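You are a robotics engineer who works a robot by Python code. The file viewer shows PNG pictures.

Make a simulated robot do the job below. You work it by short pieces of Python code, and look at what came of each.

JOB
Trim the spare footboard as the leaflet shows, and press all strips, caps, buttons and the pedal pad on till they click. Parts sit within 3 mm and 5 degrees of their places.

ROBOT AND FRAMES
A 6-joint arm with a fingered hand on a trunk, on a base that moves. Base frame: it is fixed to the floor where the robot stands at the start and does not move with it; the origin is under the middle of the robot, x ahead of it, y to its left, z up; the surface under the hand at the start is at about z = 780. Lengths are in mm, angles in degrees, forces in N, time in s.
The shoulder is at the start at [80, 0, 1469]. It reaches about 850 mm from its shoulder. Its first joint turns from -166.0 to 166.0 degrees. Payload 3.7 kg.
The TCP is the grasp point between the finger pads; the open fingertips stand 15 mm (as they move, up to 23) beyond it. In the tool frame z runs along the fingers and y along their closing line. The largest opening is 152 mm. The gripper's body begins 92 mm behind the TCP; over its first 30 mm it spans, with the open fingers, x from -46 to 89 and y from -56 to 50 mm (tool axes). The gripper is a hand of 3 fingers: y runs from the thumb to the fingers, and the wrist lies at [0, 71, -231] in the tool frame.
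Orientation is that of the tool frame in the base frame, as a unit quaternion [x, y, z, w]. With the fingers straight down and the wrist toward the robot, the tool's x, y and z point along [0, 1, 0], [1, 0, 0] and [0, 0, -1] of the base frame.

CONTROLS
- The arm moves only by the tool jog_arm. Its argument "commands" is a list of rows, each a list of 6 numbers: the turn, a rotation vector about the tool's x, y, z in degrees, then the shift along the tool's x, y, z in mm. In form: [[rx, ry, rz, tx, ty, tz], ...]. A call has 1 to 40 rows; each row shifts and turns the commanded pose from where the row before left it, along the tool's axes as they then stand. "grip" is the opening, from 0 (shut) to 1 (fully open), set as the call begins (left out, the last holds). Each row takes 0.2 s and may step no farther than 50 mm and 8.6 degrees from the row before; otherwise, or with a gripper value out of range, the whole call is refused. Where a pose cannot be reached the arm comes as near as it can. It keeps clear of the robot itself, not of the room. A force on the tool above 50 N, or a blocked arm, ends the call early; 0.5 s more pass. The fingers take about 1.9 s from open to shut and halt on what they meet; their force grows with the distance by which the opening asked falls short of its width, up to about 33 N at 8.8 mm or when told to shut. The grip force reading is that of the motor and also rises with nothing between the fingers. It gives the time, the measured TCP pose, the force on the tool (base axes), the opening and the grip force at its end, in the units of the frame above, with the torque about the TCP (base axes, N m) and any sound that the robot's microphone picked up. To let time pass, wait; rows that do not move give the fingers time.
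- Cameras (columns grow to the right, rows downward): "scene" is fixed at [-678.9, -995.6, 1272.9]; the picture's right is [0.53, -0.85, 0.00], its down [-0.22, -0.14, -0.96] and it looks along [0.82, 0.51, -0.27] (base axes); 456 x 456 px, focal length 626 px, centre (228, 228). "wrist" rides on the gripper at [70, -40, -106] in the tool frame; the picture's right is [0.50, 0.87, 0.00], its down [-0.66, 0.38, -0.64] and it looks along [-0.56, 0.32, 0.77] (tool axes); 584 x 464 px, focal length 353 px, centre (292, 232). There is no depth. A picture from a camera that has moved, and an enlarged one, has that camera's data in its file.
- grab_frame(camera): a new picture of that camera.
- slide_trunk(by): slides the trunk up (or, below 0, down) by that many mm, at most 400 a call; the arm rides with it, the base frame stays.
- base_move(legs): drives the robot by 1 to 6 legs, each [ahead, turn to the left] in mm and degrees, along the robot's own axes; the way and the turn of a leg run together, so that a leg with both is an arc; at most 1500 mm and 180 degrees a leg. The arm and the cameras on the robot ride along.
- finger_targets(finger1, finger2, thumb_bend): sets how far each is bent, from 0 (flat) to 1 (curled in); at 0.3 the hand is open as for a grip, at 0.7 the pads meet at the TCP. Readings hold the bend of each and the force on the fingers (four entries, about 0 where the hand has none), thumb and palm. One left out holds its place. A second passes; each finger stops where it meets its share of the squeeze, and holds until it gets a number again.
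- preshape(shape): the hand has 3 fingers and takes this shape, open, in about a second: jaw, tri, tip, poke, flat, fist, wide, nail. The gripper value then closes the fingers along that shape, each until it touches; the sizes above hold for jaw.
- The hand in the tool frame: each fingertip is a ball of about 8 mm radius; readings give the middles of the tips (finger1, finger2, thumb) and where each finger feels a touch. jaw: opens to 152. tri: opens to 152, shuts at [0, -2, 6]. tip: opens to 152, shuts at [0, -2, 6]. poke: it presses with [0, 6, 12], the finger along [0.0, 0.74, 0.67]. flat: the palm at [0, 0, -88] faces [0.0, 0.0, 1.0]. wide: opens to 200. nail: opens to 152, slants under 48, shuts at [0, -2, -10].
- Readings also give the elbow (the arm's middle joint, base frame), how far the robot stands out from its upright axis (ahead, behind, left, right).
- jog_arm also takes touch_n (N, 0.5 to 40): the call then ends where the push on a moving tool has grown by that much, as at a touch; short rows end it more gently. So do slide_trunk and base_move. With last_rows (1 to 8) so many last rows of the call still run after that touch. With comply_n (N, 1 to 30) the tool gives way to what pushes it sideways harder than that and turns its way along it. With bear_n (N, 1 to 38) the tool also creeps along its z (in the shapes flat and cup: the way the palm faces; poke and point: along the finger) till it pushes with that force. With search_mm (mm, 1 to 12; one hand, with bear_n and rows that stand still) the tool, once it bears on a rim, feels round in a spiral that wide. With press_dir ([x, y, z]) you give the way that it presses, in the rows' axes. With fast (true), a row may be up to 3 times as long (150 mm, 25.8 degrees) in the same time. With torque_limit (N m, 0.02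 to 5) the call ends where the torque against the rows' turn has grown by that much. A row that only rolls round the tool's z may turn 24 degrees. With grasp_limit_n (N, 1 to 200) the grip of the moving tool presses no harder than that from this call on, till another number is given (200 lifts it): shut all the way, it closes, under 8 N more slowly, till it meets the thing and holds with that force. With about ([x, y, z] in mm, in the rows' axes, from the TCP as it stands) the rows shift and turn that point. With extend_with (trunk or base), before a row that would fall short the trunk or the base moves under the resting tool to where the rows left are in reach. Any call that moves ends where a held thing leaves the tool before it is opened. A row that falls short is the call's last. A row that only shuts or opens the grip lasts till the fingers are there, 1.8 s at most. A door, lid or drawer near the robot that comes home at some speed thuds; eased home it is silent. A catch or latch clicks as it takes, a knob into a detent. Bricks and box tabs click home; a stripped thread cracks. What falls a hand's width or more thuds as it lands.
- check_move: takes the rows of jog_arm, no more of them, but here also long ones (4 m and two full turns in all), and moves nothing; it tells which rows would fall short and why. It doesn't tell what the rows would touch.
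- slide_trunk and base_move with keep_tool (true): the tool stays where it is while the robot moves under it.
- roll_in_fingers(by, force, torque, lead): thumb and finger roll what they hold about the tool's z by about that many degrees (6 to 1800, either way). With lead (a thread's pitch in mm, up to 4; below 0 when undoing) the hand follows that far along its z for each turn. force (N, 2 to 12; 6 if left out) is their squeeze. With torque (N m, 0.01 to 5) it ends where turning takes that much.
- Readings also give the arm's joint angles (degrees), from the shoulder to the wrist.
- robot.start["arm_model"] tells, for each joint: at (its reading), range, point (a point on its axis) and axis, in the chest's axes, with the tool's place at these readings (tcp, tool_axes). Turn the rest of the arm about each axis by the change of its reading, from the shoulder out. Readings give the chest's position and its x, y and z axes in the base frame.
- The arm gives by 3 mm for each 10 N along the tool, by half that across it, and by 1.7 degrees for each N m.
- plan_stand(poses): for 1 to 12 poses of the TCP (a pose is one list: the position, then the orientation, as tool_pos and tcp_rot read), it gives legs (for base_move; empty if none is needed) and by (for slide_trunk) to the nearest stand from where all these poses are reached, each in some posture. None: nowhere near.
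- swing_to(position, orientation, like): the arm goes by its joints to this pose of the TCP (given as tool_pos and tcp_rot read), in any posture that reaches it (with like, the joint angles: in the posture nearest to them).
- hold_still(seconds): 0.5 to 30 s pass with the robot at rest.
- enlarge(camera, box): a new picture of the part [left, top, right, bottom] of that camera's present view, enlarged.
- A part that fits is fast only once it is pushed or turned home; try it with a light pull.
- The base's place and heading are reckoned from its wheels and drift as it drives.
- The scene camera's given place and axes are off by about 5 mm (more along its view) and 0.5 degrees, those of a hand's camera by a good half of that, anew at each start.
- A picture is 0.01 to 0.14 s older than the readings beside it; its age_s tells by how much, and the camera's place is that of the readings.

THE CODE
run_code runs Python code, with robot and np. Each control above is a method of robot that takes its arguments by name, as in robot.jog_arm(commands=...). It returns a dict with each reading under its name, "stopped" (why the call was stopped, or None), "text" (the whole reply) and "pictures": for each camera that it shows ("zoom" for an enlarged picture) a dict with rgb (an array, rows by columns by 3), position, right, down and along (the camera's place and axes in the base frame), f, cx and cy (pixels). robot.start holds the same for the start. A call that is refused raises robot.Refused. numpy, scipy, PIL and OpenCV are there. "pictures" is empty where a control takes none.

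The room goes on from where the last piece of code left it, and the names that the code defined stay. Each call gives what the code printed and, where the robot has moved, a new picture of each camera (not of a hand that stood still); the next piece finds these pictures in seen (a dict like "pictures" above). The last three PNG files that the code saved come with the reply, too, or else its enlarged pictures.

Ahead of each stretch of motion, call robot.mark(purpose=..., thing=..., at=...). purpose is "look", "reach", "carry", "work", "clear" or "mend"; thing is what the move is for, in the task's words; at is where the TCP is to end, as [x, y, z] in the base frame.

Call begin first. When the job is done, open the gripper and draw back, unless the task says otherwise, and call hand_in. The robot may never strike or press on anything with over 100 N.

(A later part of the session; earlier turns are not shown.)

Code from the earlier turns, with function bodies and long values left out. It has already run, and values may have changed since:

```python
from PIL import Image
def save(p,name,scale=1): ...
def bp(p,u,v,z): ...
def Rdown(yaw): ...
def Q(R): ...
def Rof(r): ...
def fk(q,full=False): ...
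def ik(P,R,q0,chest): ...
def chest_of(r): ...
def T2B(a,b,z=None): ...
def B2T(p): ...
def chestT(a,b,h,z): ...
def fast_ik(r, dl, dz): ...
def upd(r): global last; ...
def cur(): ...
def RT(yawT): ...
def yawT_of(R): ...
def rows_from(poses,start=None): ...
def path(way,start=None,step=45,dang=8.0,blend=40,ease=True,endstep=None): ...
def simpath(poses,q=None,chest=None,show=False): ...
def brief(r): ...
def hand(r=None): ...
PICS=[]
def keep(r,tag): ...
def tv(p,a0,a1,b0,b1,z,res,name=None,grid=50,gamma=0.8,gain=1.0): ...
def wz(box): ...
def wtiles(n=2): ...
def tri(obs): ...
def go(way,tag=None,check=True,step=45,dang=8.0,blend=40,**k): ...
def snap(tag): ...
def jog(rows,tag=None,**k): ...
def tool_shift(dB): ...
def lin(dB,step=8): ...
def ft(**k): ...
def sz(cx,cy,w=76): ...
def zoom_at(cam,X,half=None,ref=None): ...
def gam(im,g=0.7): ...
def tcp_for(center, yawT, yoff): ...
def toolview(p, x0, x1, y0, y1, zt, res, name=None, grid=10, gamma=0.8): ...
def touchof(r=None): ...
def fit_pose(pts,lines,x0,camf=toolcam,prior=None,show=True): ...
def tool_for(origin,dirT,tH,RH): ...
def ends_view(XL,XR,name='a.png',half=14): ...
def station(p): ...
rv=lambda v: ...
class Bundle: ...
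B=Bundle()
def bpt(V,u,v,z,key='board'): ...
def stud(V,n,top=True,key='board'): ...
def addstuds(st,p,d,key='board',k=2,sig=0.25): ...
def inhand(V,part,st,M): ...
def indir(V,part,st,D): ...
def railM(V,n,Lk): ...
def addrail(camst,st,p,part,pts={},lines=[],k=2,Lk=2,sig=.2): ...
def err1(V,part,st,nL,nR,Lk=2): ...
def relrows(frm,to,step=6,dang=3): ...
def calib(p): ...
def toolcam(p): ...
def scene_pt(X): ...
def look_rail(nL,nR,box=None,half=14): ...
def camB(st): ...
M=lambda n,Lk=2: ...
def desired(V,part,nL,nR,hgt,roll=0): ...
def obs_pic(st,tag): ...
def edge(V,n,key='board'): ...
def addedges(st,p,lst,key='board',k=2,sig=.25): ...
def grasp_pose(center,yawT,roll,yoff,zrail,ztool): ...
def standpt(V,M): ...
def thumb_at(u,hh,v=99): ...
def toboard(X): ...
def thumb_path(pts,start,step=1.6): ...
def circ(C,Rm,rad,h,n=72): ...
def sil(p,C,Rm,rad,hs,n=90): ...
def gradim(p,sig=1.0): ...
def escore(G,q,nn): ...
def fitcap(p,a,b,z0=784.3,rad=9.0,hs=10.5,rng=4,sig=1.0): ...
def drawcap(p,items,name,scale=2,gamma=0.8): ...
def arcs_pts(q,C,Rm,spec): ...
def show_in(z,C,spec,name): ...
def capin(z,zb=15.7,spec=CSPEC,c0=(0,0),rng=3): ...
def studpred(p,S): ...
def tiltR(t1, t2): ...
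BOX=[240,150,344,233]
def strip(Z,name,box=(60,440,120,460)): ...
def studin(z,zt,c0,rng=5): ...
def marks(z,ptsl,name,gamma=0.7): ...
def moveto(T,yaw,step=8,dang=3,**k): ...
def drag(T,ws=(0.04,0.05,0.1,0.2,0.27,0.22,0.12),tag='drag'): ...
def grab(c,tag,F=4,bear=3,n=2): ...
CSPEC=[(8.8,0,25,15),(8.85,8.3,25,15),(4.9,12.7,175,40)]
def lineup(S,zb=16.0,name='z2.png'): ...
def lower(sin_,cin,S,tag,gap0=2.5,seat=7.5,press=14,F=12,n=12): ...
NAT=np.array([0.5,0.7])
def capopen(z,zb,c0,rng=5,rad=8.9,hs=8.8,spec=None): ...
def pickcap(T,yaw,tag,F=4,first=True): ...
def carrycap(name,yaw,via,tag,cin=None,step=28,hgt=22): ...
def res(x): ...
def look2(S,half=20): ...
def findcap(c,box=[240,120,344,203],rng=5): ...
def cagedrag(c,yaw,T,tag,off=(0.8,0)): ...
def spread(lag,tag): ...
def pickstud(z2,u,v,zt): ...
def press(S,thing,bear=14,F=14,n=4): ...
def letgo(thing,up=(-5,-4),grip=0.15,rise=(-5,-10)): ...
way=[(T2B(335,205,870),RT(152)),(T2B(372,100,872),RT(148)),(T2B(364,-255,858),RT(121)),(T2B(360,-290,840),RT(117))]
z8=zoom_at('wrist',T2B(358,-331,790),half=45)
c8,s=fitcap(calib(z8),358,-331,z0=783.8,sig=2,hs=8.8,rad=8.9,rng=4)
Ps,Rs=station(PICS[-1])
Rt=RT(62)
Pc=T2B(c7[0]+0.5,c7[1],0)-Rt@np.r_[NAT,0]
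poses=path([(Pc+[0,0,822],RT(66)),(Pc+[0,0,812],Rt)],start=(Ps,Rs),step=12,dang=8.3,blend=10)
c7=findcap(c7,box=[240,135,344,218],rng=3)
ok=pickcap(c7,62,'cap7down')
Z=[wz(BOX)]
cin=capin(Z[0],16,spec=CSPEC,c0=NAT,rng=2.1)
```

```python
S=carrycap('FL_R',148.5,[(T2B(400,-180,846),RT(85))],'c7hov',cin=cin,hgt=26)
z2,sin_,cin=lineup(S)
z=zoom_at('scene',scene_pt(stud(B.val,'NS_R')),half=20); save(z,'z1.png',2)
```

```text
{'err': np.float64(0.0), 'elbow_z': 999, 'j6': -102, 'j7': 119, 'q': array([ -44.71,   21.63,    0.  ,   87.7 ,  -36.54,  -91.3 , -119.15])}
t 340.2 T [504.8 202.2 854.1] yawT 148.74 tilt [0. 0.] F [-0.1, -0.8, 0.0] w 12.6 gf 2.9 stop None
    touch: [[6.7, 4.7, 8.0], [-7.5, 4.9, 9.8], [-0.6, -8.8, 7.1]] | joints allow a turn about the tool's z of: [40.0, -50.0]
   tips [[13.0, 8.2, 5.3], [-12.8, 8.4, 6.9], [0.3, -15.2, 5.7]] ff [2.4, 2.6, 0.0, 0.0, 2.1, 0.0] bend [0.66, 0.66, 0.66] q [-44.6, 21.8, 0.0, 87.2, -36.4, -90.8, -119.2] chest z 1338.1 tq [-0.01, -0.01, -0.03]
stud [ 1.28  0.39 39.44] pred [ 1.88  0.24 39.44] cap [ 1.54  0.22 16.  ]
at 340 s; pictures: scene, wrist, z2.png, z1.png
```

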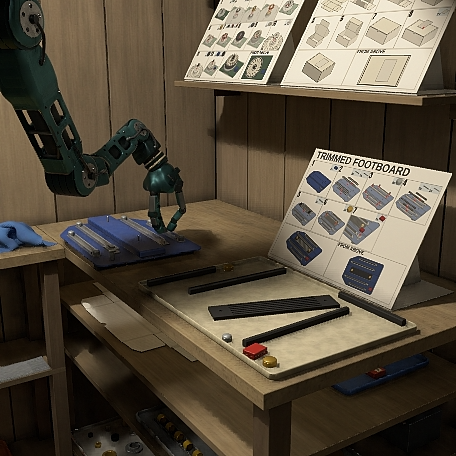

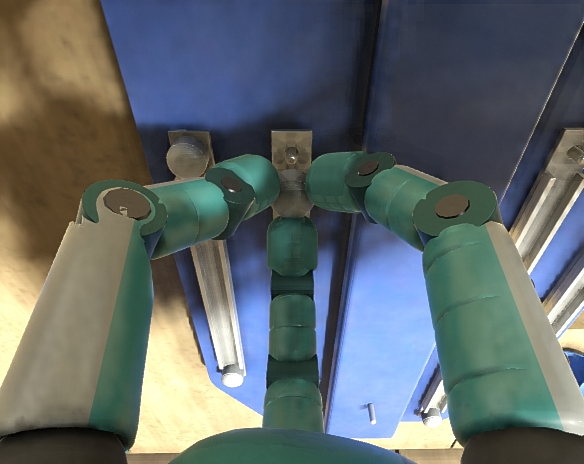

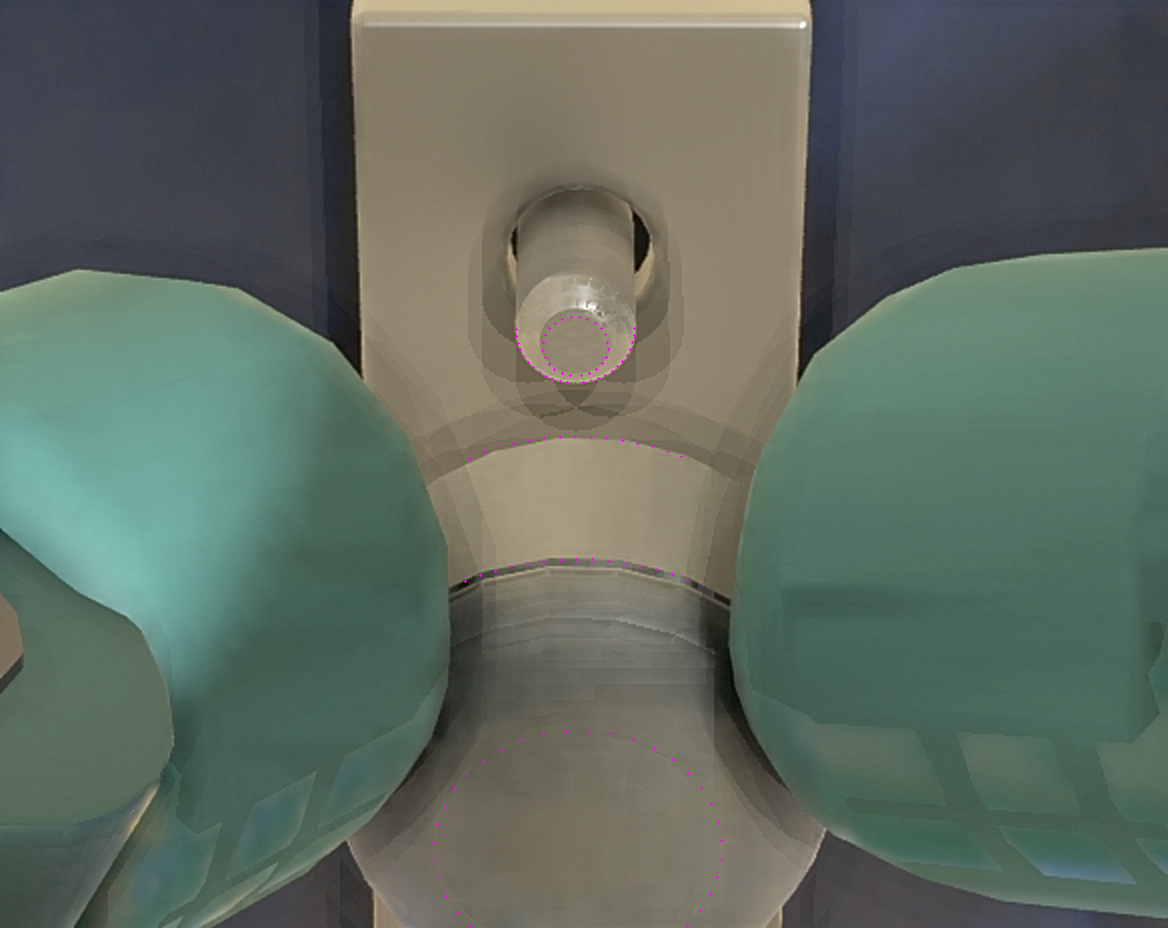

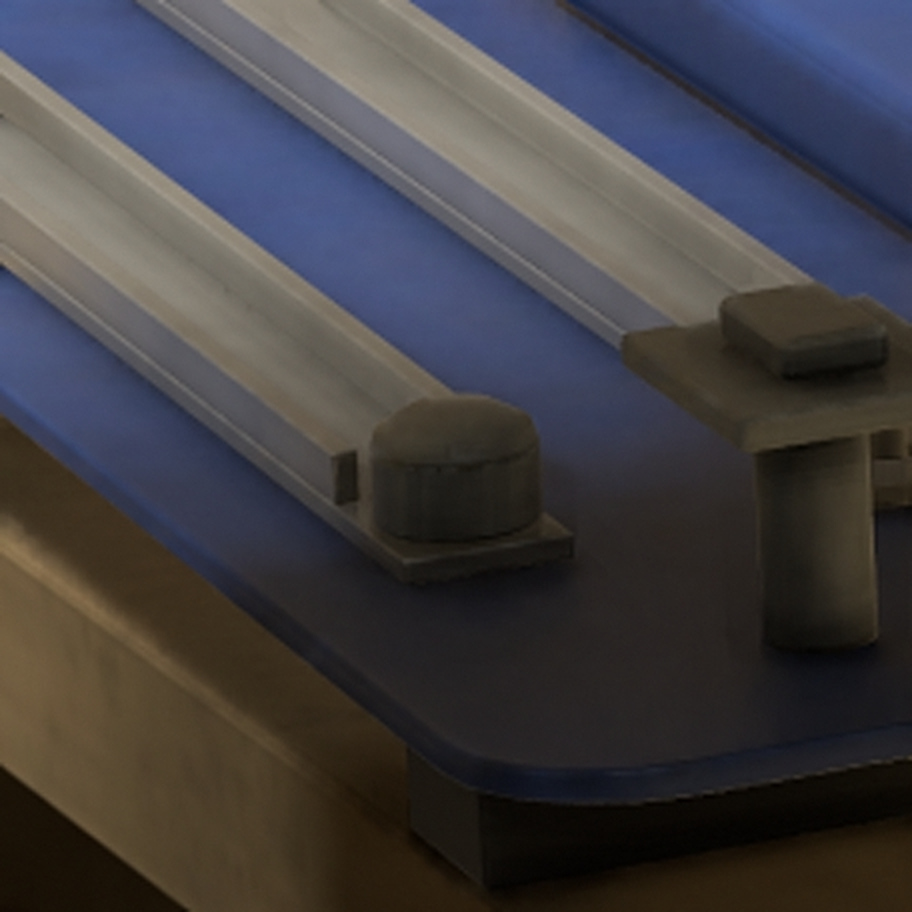

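```python
gap=lower(sin_,cin,S,'c7touch',gap0=2.0)
ok=False
if gap<5.0: ok=press(S,'grey cap',n=4); print(ok)
zw,z=look2(S)
```

```text
t 341.5 T [505.1 200.9 832.5] yawT 148.63 tilt [0.09 0.08] F [1.1, 0.1, 0.6] w 13.2 gf 2.9 stop None
    touch: [[6.9, 5.7, 7.9], [-6.7, 5.2, 7.8], [0.1, -9.1, 7.9]] | joints allow a turn about the tool's z of: [50.0, -50.0]
t 343.8 T [505.4 200.6 824.2] yawT 148.63 tilt [0.09 0.08] F [-0.7, -0.5, 1.0] w 13.3 gf 2.7 stop stopped in row 9: the force on the tool changed by as much as was asked; the commanded pose now lies on the row's line, as far along as the tool got
    touch: [[8.1, 5.5, 7.7], [-7.2, 5.0, 7.7], [0.4, -9.3, 8.1]] | joints allow a turn about the tool's z of: [60.0, -50.0] | stopped in row 9: the force on the tool changed by as much as was asked; the commanded pose now lies on the row's line, as far along as the tool got
bottom above seat 1.7
   tips [[13.0, 8.2, 5.3], [-12.9, 7.0, 6.2], [0.3, -15.2, 5.7]] ff [2.6, 3.1, 0.1, 0.1, 2.6, 0.0] bend [0.66, 0.67, 0.66] q [-44.6, 21.0, 0.0, 82.0, -36.5, -86.0, -115.6] chest z 1338.1 tq [0.0, -0.01, 0.0]
t 344.4 T [505.4 200.6 824.3] yawT 148.63 tilt [0.09 0.08] F [-0.2, -0.7, 1.6] w 13.2 gf 9.8 stop None
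    mean force: [-0.08, -0.11, 1.01] | touch: [[6.7, 4.8, 8.1], [-6.7, 4.8, 8.5], [0.1, -8.7, 7.3]] | joints allow a turn about the tool's z of: [60.0, -50.0]
t 345.4 T [503.9 201.3 823.2] yawT 148.74 tilt [ 0.32 -0.02] F [-0.6, -0.7, 11.4] w 14.5 gf 13.8 stop None
    mean force: [-0.85, -0.08, 8.71] | touch: [[8.2, 4.3, 7.7], [-7.6, 3.7, 6.4], [0.8, -9.2, 6.8]] | joints allow a turn about the tool's z of: [60.0, -50.0] | heard: snap
   tips [[12.5, 7.9, 5.3], [-12.1, 7.6, 5.7], [-0.3, -12.7, 4.8]] ff [15.2, 15.1, 0.0, 0.0, 14.0, 0.0] bend [0.67, 0.68, 0.66] q [-44.5, 21.1, 0.0, 81.2, -36.6, -85.2, -115.1] chest z 1337.6 tq [0.01, 0.04, 0.01]
True
at 345 s; pictures: scene, wrist, z2.png, z1.png
```

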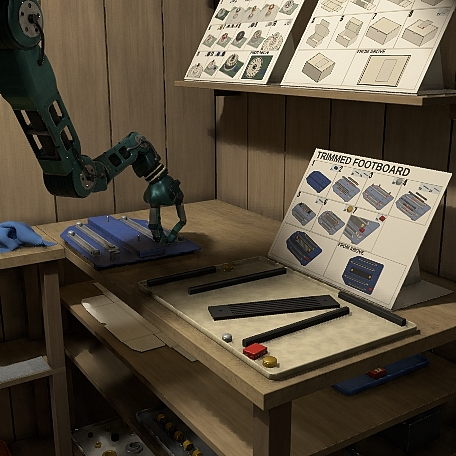

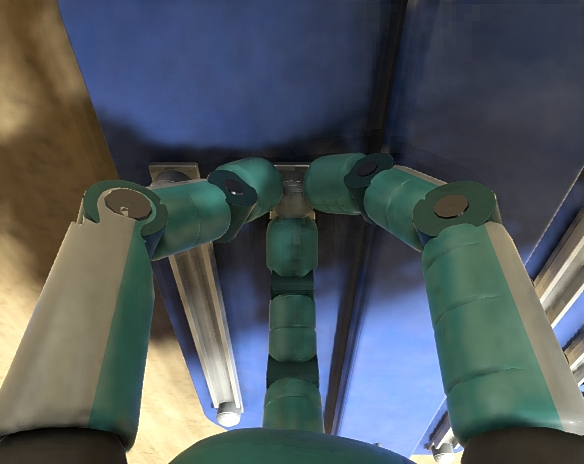

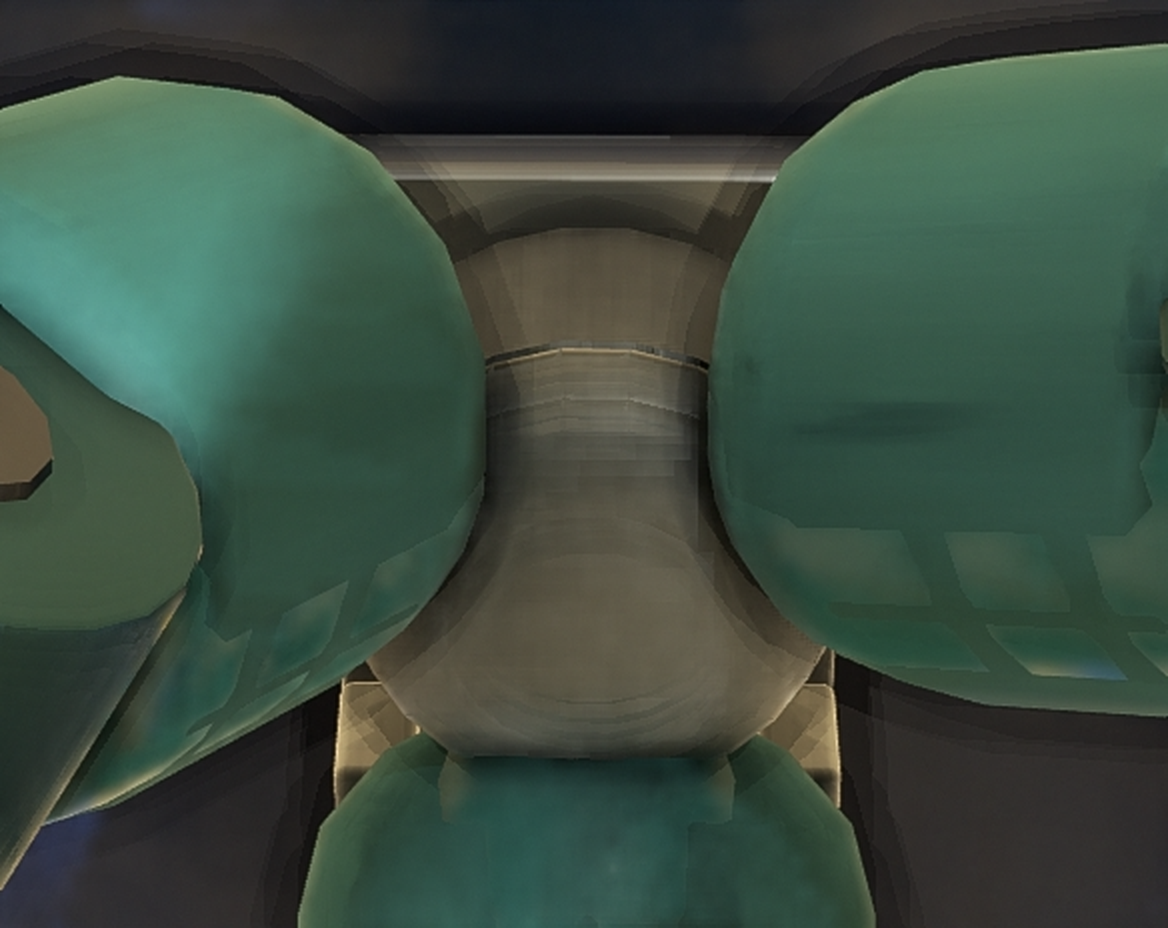

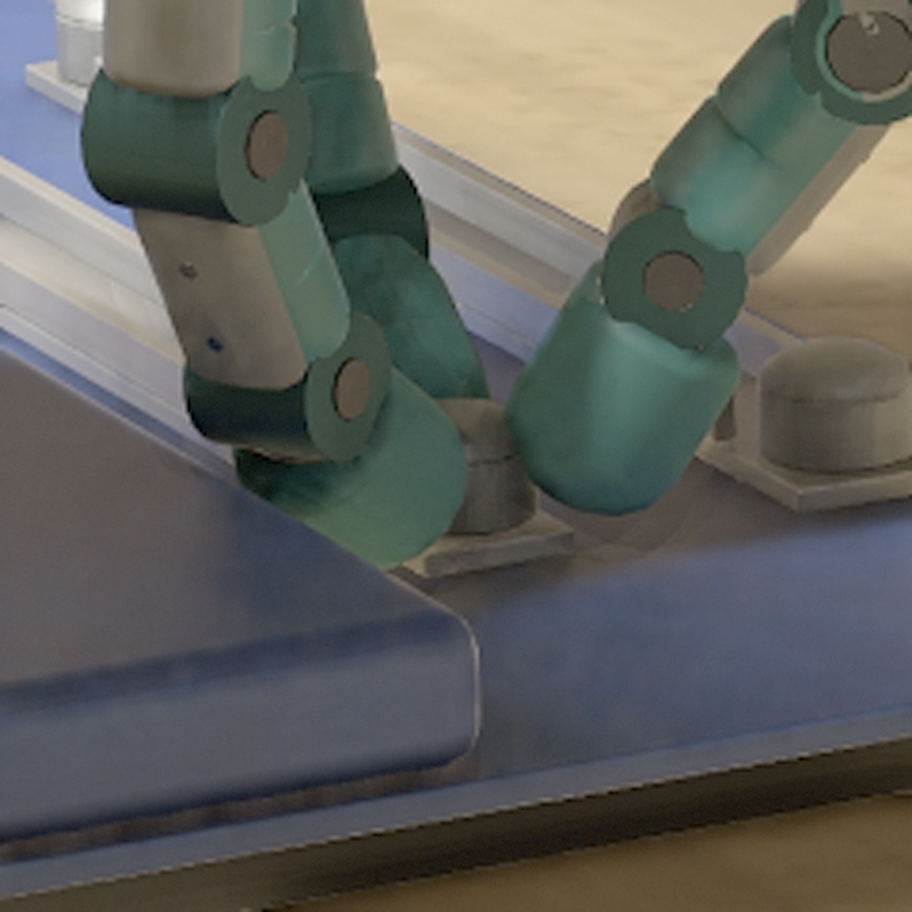

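```python
def letgo(thing,up=(-5,-3),grip=0.15,rise=(-5,-10),F=6):
    robot.mark(purpose='clear',thing=thing,at=(cur()[0]+[0,0,-sum(rise)]).tolist())
    r=jog([[0,0,0,0,0,u] for u in up],grasp_limit_n=F)
    r=jog([[0,0,0,0,0,0]],grip=grip,grasp_limit_n=12); hand()
    if rise: r=jog([[0,0,0,0,0,u] for u in rise])
    return r
r=letgo('grey cap',grip=0.13,rise=(-6,-12))
robot.mark(purpose='reach',thing='grey cap (front rim of the tray)',at=T2B(358,-331,808).tolist())
way=[(T2B(495,170,862),RT(146)),(T2B(368,-295,856),RT(115)),(T2B(358,-331,840),RT(112))]
r=go(way,tag='cap8pre',step=48,blend=40,grip=0.06); hand()
c8=findcap(c8,rng=4)
P8=PICS[-1]
```

```text
t 346.3 T [504.3 200.9 825. ] yawT 148.63 tilt [ 0.16 -0.01] F [-0.1, 0.2, 0.4] w 13.2 gf 4.9 stop None
    touch: [[7.4, 5.1, 8.2], [-6.7, 4.0, 7.9], [-0.3, -9.3, 8.0]] | joints allow a turn about the tool's z of: [60.0, -50.0]
t 347.1 T [504.2 200.9 825. ] yawT 148.63 tilt [ 0.16 -0.01] F [1.3, -0.3, -0.3] w 18.0 gf 0.0 stop None
    mean force: [0.25, -0.01, 0.62] | joints allow a turn about the tool's z of: [60.0, -50.0]
   tips [[15.2, 7.7, 6.4], [-13.5, 7.6, 6.5], [-0.1, -17.2, 6.4]] ff [0.1, 0.1, 0.0, 0.0, 0.1, 0.0] bend [0.65, 0.66, 0.65] q [-44.5, 21.0, 0.0, 82.0, -36.4, -85.9, -115.6] chest z 1337.0 tq [-0.02, -0.03, 0.0]
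t 347.9 T [504.5 199.7 843.5] yawT 148.63 tilt [ 0.16 -0.01] F [-0.4, -0.4, -0.1] w 19.9 gf 0.1 stop None
    joints allow a turn about the tool's z of: [50.0, -50.0]
t 351.3 T [ 358.2 -329.9  840.6] yawT 112.12 tilt [-0.53 -0.23] F [0.1, -0.4, 0.6] w 8.4 gf 0.0 stop None
    joints allow a turn about the tool's z of: [80.0, -10.0]
   tips [[11.7, 7.3, 5.7], [-11.1, 5.9, 5.7], [-0.1, -13.4, 5.4]] ff [0.1, 0.0, 0.0, 0.0, 0.2, 0.0] bend [0.68, 0.68, 0.68] q [39.8, 8.8, 0.0, 103.5, -13.2, -74.6, -161.5] chest z 1337.0 tq [0.02, -0.03, -0.02]
cap [ 358.6 -330.7] 0.163 tool [ 358.5 -329.4  840.7]
at 351 s; pictures: scene, wrist, z2.png
```

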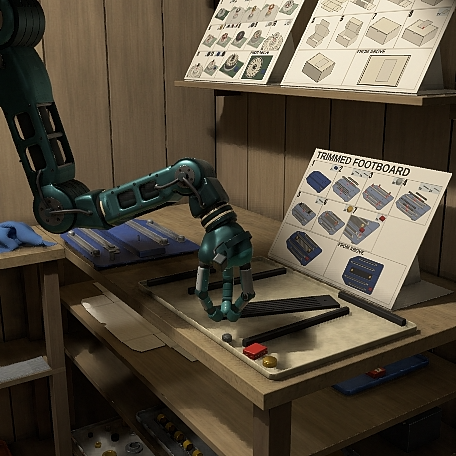

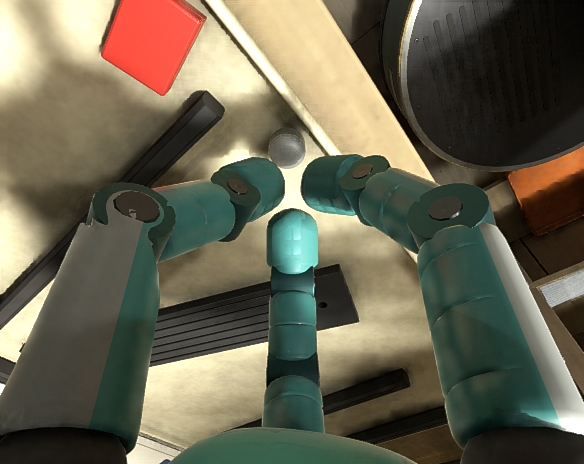

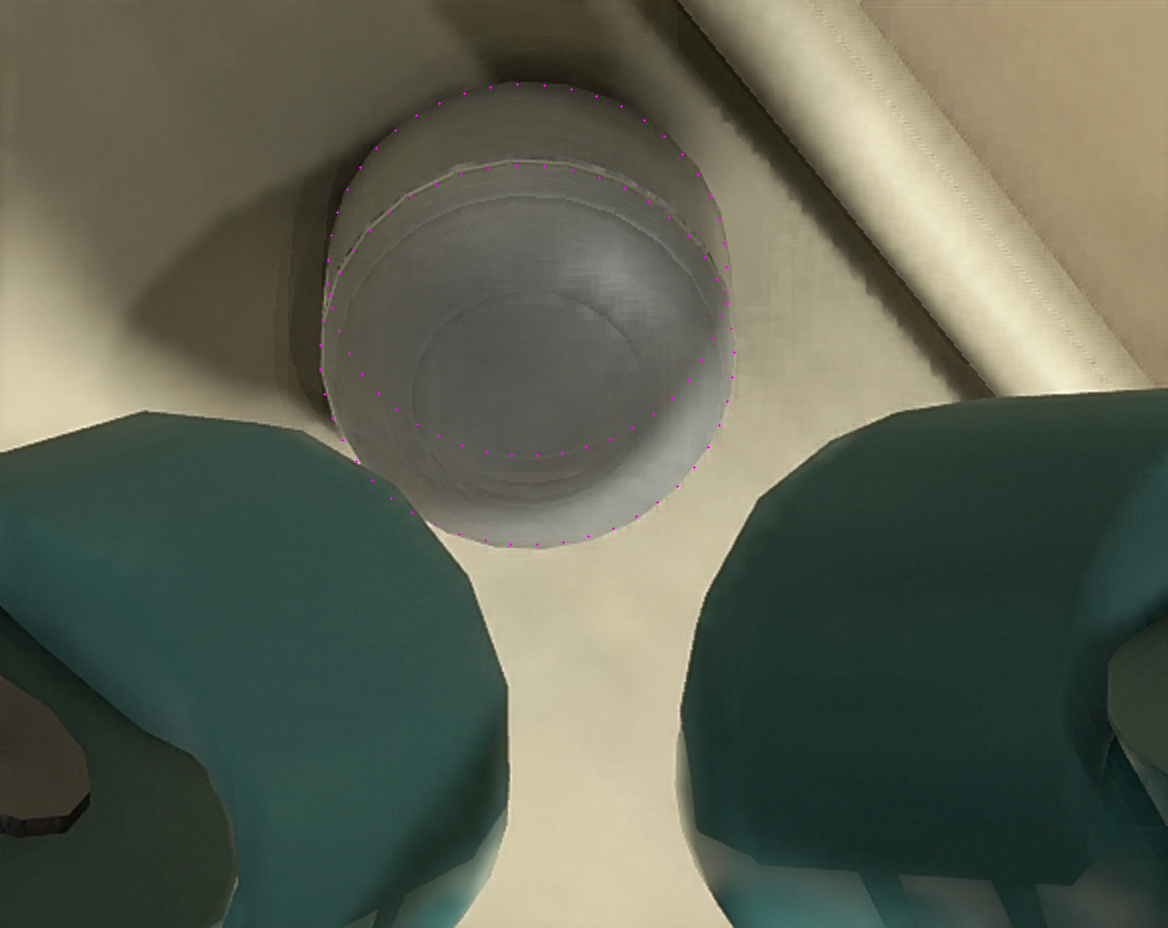

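```python
ZPAD=wz([85,0,235,119])
r=moveto((c8[0]+0.3,c8[1],812),112,step=10)
r=jog([[0,0,0,0,0,1.3]]*7,touch_n=1.5,tag='cap8cage'); hand()
r=drag((386,-304),ws=(0.05,0.12,0.25,0.3,0.2,0.08),tag='cap8drag')
z2=wz(BOX); save(z2,'z2.png',2)
```

```text
t 352.6 T [ 360.  -330.3  811.3] yawT 111.66 tilt [0.11 0.04] F [-0.1, -0.3, -0.2] w 8.4 gf 0.1 stop None
    joints allow a turn about the tool's z of: [90.0, -10.0]
t 354.2 T [ 358.8 -329.6  807.2] yawT 111.66 tilt [ 0.15 -0.06] F [-0.4, -0.1, 0.7] w 8.5 gf 0.1 stop stopped in row 5: the force on the tool changed by as much as was asked; the commanded pose now lies on the row's line, as far along as the tool got
    touch: [[13.6, 2.7, 14.5], -, -] | joints allow a turn about the tool's z of: [90.0, -10.0] | stopped in row 5: the force on the tool changed by as much as was asked; the commanded pose now lies on the row's line, as far along as the tool got
   tips [[11.0, 5.3, 5.9], [-11.1, 5.9, 5.7], [-0.1, -13.4, 5.4]] ff [0.7, 0.1, 0.0, 0.1, 0.2, 0.0] bend [0.68, 0.68, 0.68] q [40.2, 7.7, 0.0, 97.5, -13.3, -67.4, -159.4] chest z 1337.0 tq [0.03, 0.02, -0.01]
t 355.9 T [ 386.1 -305.8  805.1] yawT 111.66 tilt [ 0.15 -0.06] F [-0.9, -0.3, 1.6] w 8.8 gf 0.2 stop None
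    touch: [[7.3, 4.4, 11.7], -, [-0.3, -9.2, 11.8]] | joints allow a turn about the tool's z of: [90.0, -10.0]
   tips [[12.0, 7.1, 7.0], [-11.1, 5.9, 5.7], [-0.1, -13.4, 5.4]] ff [1.1, 0.2, 0.0, 0.0, 1.7, 0.0] bend [0.67, 0.68, 0.68] q [33.9, 7.8, 0.0, 97.0, -17.5, -68.6, -153.0] chest z 1336.8 tq [-0.03, 0.0, -0.02]
at 356 s; pictures: scene, wrist, z2.png
```

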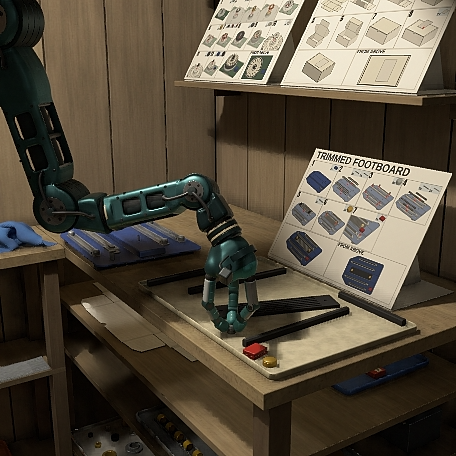

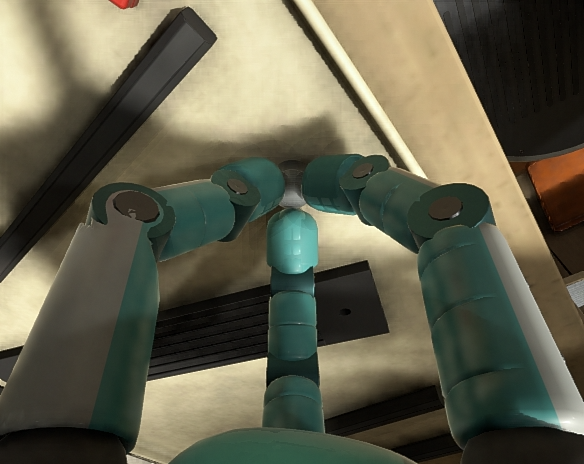

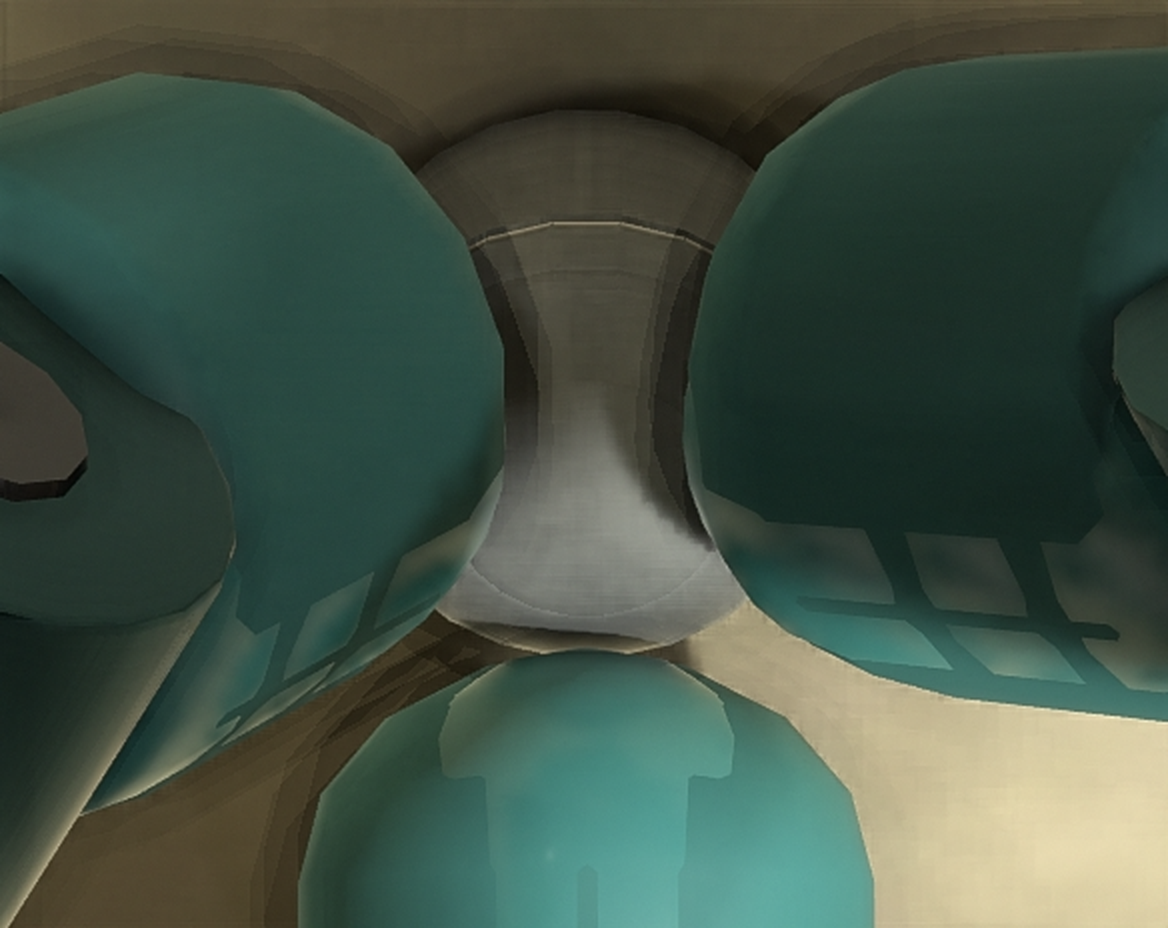

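```python
spread((-1.3,-1.7),'cap8sp')
ok=pickcap(None,112,'cap8down',first=False)
Z=[wz(BOX)]; cin=capin(Z[0],16,spec=CSPEC,c0=NAT,rng=2.1); print(ok,cin)
```

```text
t 357.1 T [ 384.6 -307.6  801.1] yawT 111.66 tilt [0.11 0.04] F [0.5, -0.3, -0.1] w 24.6 gf 0.1 stop None
    joints allow a turn about the tool's z of: [90.0, -10.0]
   tips [[17.8, 9.7, 6.1], [-17.2, 9.6, 5.2], [-0.3, -20.4, 5.3]] ff [0.1, 0.0, 0.0, 0.0, 0.0, 0.0] bend [0.64, 0.64, 0.63] q [34.4, 7.7, 0.0, 96.0, -17.2, -67.4, -153.1] chest z 1336.8 tq [-0.01, -0.01, 0.03]
cap in hand [-1.22  1.14 17.11]
t 357.6 T [ 385.9 -306.4  800.1] yawT 111.66 tilt [ 0.15 -0.06] F [-1.6, 0.6, 2.5] w 24.7 gf 0.1 stop None
    touch: [-, [-14.8, 11.4, 16.4], [2.5, -22.1, 16.2]] | joints allow a turn about the tool's z of: [90.0, -10.0]
t 358.5 T [ 386.5 -306.2  798. ] yawT 111.66 tilt [0.11 0.04] F [0.5, 0.3, 1.4] w 16.6 gf 4.0 stop None
    mean force: [0.44, -0.54, 3.85] | touch: [[7.7, 4.2, 7.4], [-7.0, 5.1, 7.9], [1.8, -10.8, 9.3]] | joints allow a turn about the tool's z of: [90.0, -10.0]
   tips [[14.4, 7.9, 5.0], [-13.1, 6.6, 6.1], [0.4, -14.5, 6.3]] ff [3.0, 3.9, 0.0, 0.0, 4.0, 0.0] bend [0.66, 0.67, 0.66] q [34.1, 7.7, 0.0, 95.6, -17.4, -67.1, -152.7] chest z 1336.8 tq [0.0, -0.04, 0.01]
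tip radii [16.4 14.7 14.5]
True [ 1.22  1.24 16.  ]
at 359 s; pictures: scene, wrist, z2.png
```

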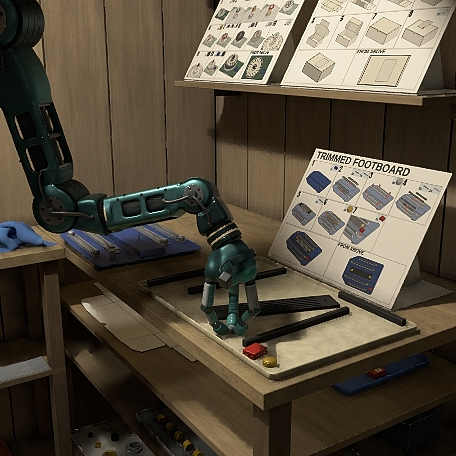

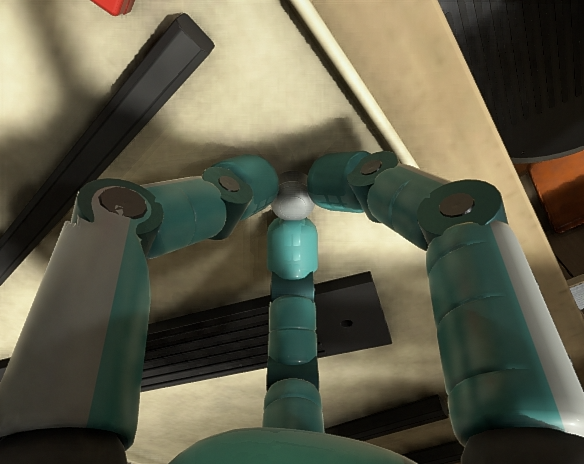

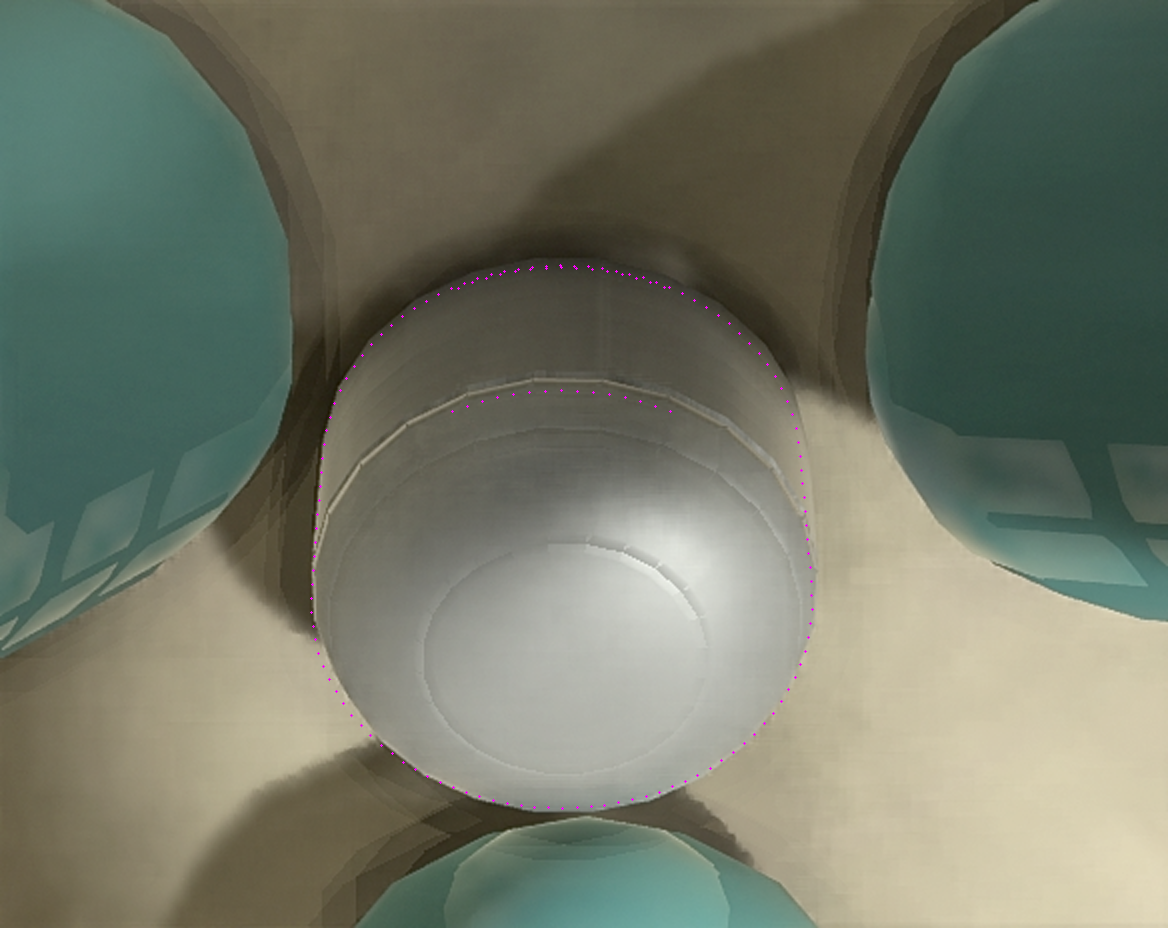

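```python
S=carrycap('NL_R',148.5,[(T2B(392,-180,846),RT(122)),(T2B(386,120,860),RT(144))],'c8hov',cin=cin,hgt=27)
z2,sin_,cin=lineup(S)
ZP3=zoom_at('wrist',T2B(341,156,832),half=90)
```

```text
{'err': np.float64(0.0), 'elbow_z': 994, 'j6': -106, 'j7': 154, 'q': array([ -59.53,    6.23,    0.  ,  110.61,  -41.51, -105.71, -113.19])}
t 363.6 T [367.1 204.7 859.7] yawT 148.63 tilt [-0.17 -0.15] F [0.4, 0.4, 1.0] w 15.9 gf 4.1 stop None
    touch: [[8.0, 3.9, 7.3], [-7.5, 4.4, 6.8], [0.0, -8.7, 7.5]] | joints allow a turn about the tool's z of: [10.0, -60.0]
   tips [[13.9, 7.8, 5.5], [-12.1, 6.6, 4.9], [0.4, -14.5, 6.3]] ff [2.5, 2.1, 0.1, 0.0, 2.7, 0.0] bend [0.67, 0.67, 0.66] q [-59.8, 6.1, 0.0, 110.9, -41.5, -106.0, -113.4] chest z 1336.8 tq [0.01, 0.0, 0.01]
stud [-0.33 -0.97 44.98] pred [ 0.02 -1.92 44.98] cap [ 1.3   0.52 16.  ]
at 364 s; pictures: scene, wrist, z2.png
```

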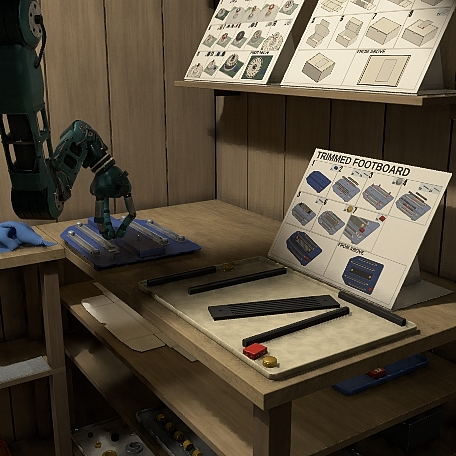

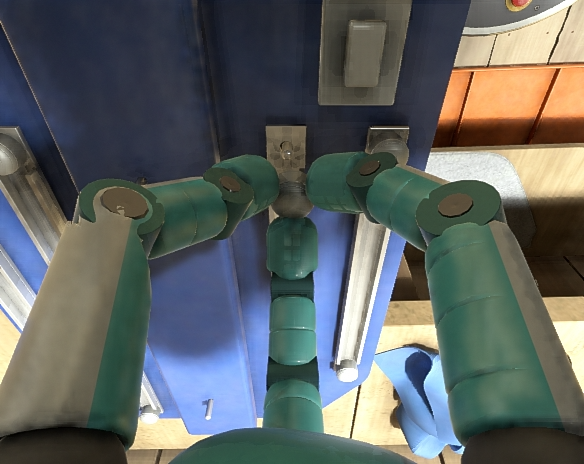

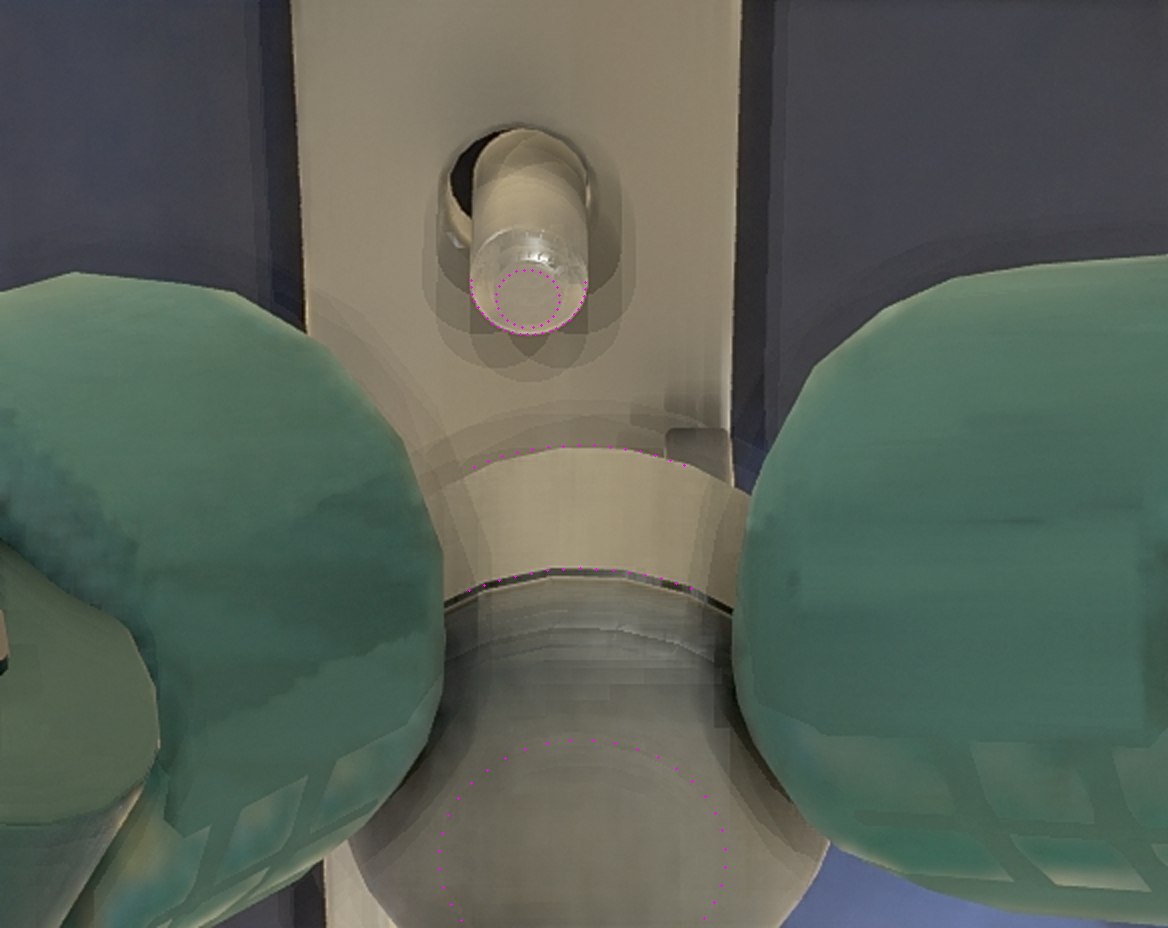

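```python
gap=lower(sin_,cin,S,'c8touch',gap0=2.0)
ok=False
if gap<5.0: ok=press(S,'grey cap',n=4); print(ok)
zw,z=look2(S)
```

```text
t 364.9 T [368.3 204.6 831.2] yawT 148.63 tilt [-0.25 -0.07] F [0.3, -0.3, -0.2] w 16.3 gf 3.6 stop None
    touch: [[8.2, 3.8, 8.2], [-7.8, 4.0, 7.4], [0.3, -8.2, 7.4]] | joints allow a turn about the tool's z of: [20.0, -60.0]
t 367.1 T [370.3 204.5 825.1] yawT 148.63 tilt [-0.16  0.01] F [0.1, 0.3, 2.2] w 15.9 gf 4.1 stop stopped in row 8: the force on the tool changed by as much as was asked; the commanded pose now lies on the row's line, as far along as the tool got
    touch: [[7.4, 3.8, 8.0], [-7.7, 4.1, 7.6], [0.0, -8.8, 7.8]] | joints allow a turn about the tool's z of: [20.0, -60.0] | stopped in row 8: the force on the tool changed by as much as was asked; the commanded pose now lies on the row's line, as far along as the tool got
bottom above seat 2.6
   tips [[13.9, 7.8, 5.5], [-13.4, 7.3, 6.4], [-0.2, -15.0, 6.1]] ff [2.4, 2.4, 0.0, 0.0, 2.6, 0.1] bend [0.67, 0.67, 0.66] q [-59.3, 4.8, 0.0, 105.0, -40.2, -100.3, -108.8] chest z 1336.8 tq [-0.03, 0.03, 0.0]
t 368.0 T [370.2 204.6 825.2] yawT 148.63 tilt [-0.16  0.01] F [0.1, 0.1, 0.9] w 15.8 gf 13.8 stop None
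    mean force: [-0.05, 0.0, 1.63] | touch: [[8.2, 3.3, 5.4], [-6.9, 4.3, 5.9], [-0.4, -7.8, 6.5]] | joints allow a turn about the tool's z of: [20.0, -60.0]
t 369.3 T [369.4 204.3 823.2] yawT 148.49 tilt [0.25 0.07] F [-2.0, -0.6, 13.1] w 16.8 gf 13.2 stop None
    mean force: [-1.05, -0.64, 10.08] | touch: [[8.4, 4.1, 5.9], [-6.2, 3.7, 6.1], [-0.2, -9.1, 7.0]] | joints allow a turn about the tool's z of: [20.0, -60.0] | heard: snap
   tips [[13.1, 6.8, 5.0], [-10.8, 6.5, 4.2], [0.2, -14.3, 6.2]] ff [15.3, 14.1, 0.1, 0.1, 14.2, 0.0] bend [0.68, 0.69, 0.66] q [-59.4, 4.8, 0.0, 104.4, -40.3, -99.6, -108.2] chest z 1337.4 tq [0.0, 0.05, -0.05]
True
at 369 s; pictures: scene, wrist, z2.png, z1.png
```

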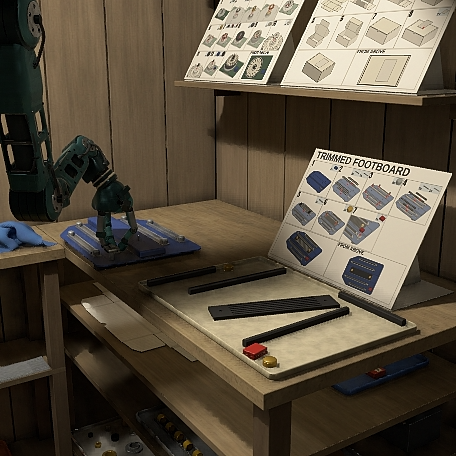

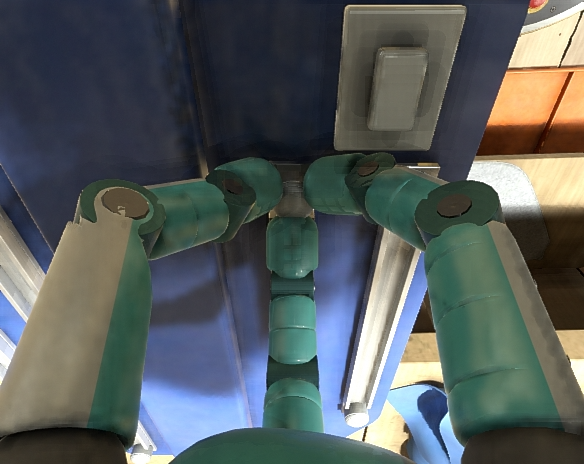

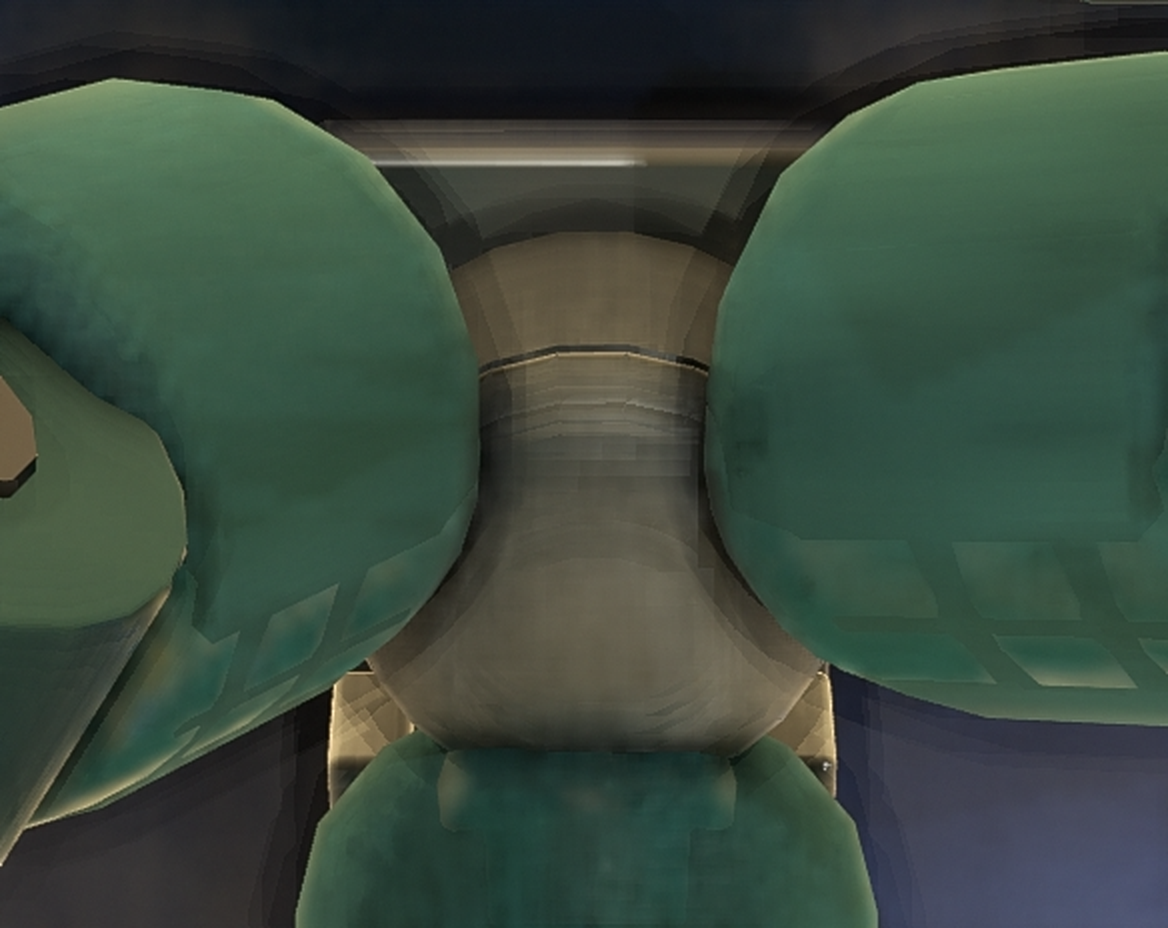

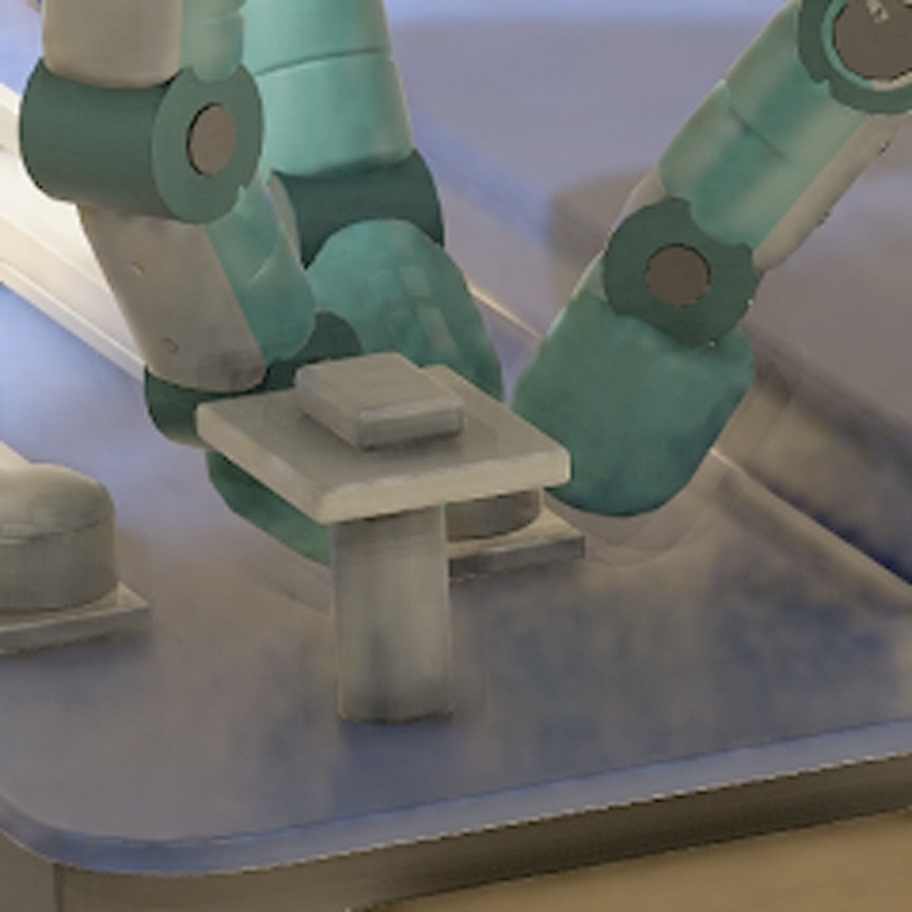

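```python
ZP4=wz([300,0,500,159]); ZPS2=z
idx={p['tag']:i for i,p in enumerate(PICS)}
a=tv(calib(PICS[idx['cap5drag']]),335,475,-40,30,793.5,0.14,None,grid=10,gamma=0.55)
b=tv(calib(PICS[idx['cap2drag']]),490,630,-40,30,793.5,0.14,None,grid=10,gamma=0.55)
Image.fromarray(np.hstack([a,b])).save('tv.png')
zs=zoom_at('scene',scene_pt(T2B(664,-372,790)),half=42); Image.fromarray(gam(zs['rgb'].astype(np.uint8),0.6)).resize((1140,1140),Image.LANCZOS).save('z1.png'); ZD=zs
zs=zoom_at('scene',scene_pt(T2B(372,-366,790)),half=18); Image.fromarray(gam(zs['rgb'].astype(np.uint8),0.5)).resize((912,912),Image.LANCZOS).save('z2.png'); ZC=zs
```

```text
at 369 s; pictures: tv.png, z1.png, z2.png
```

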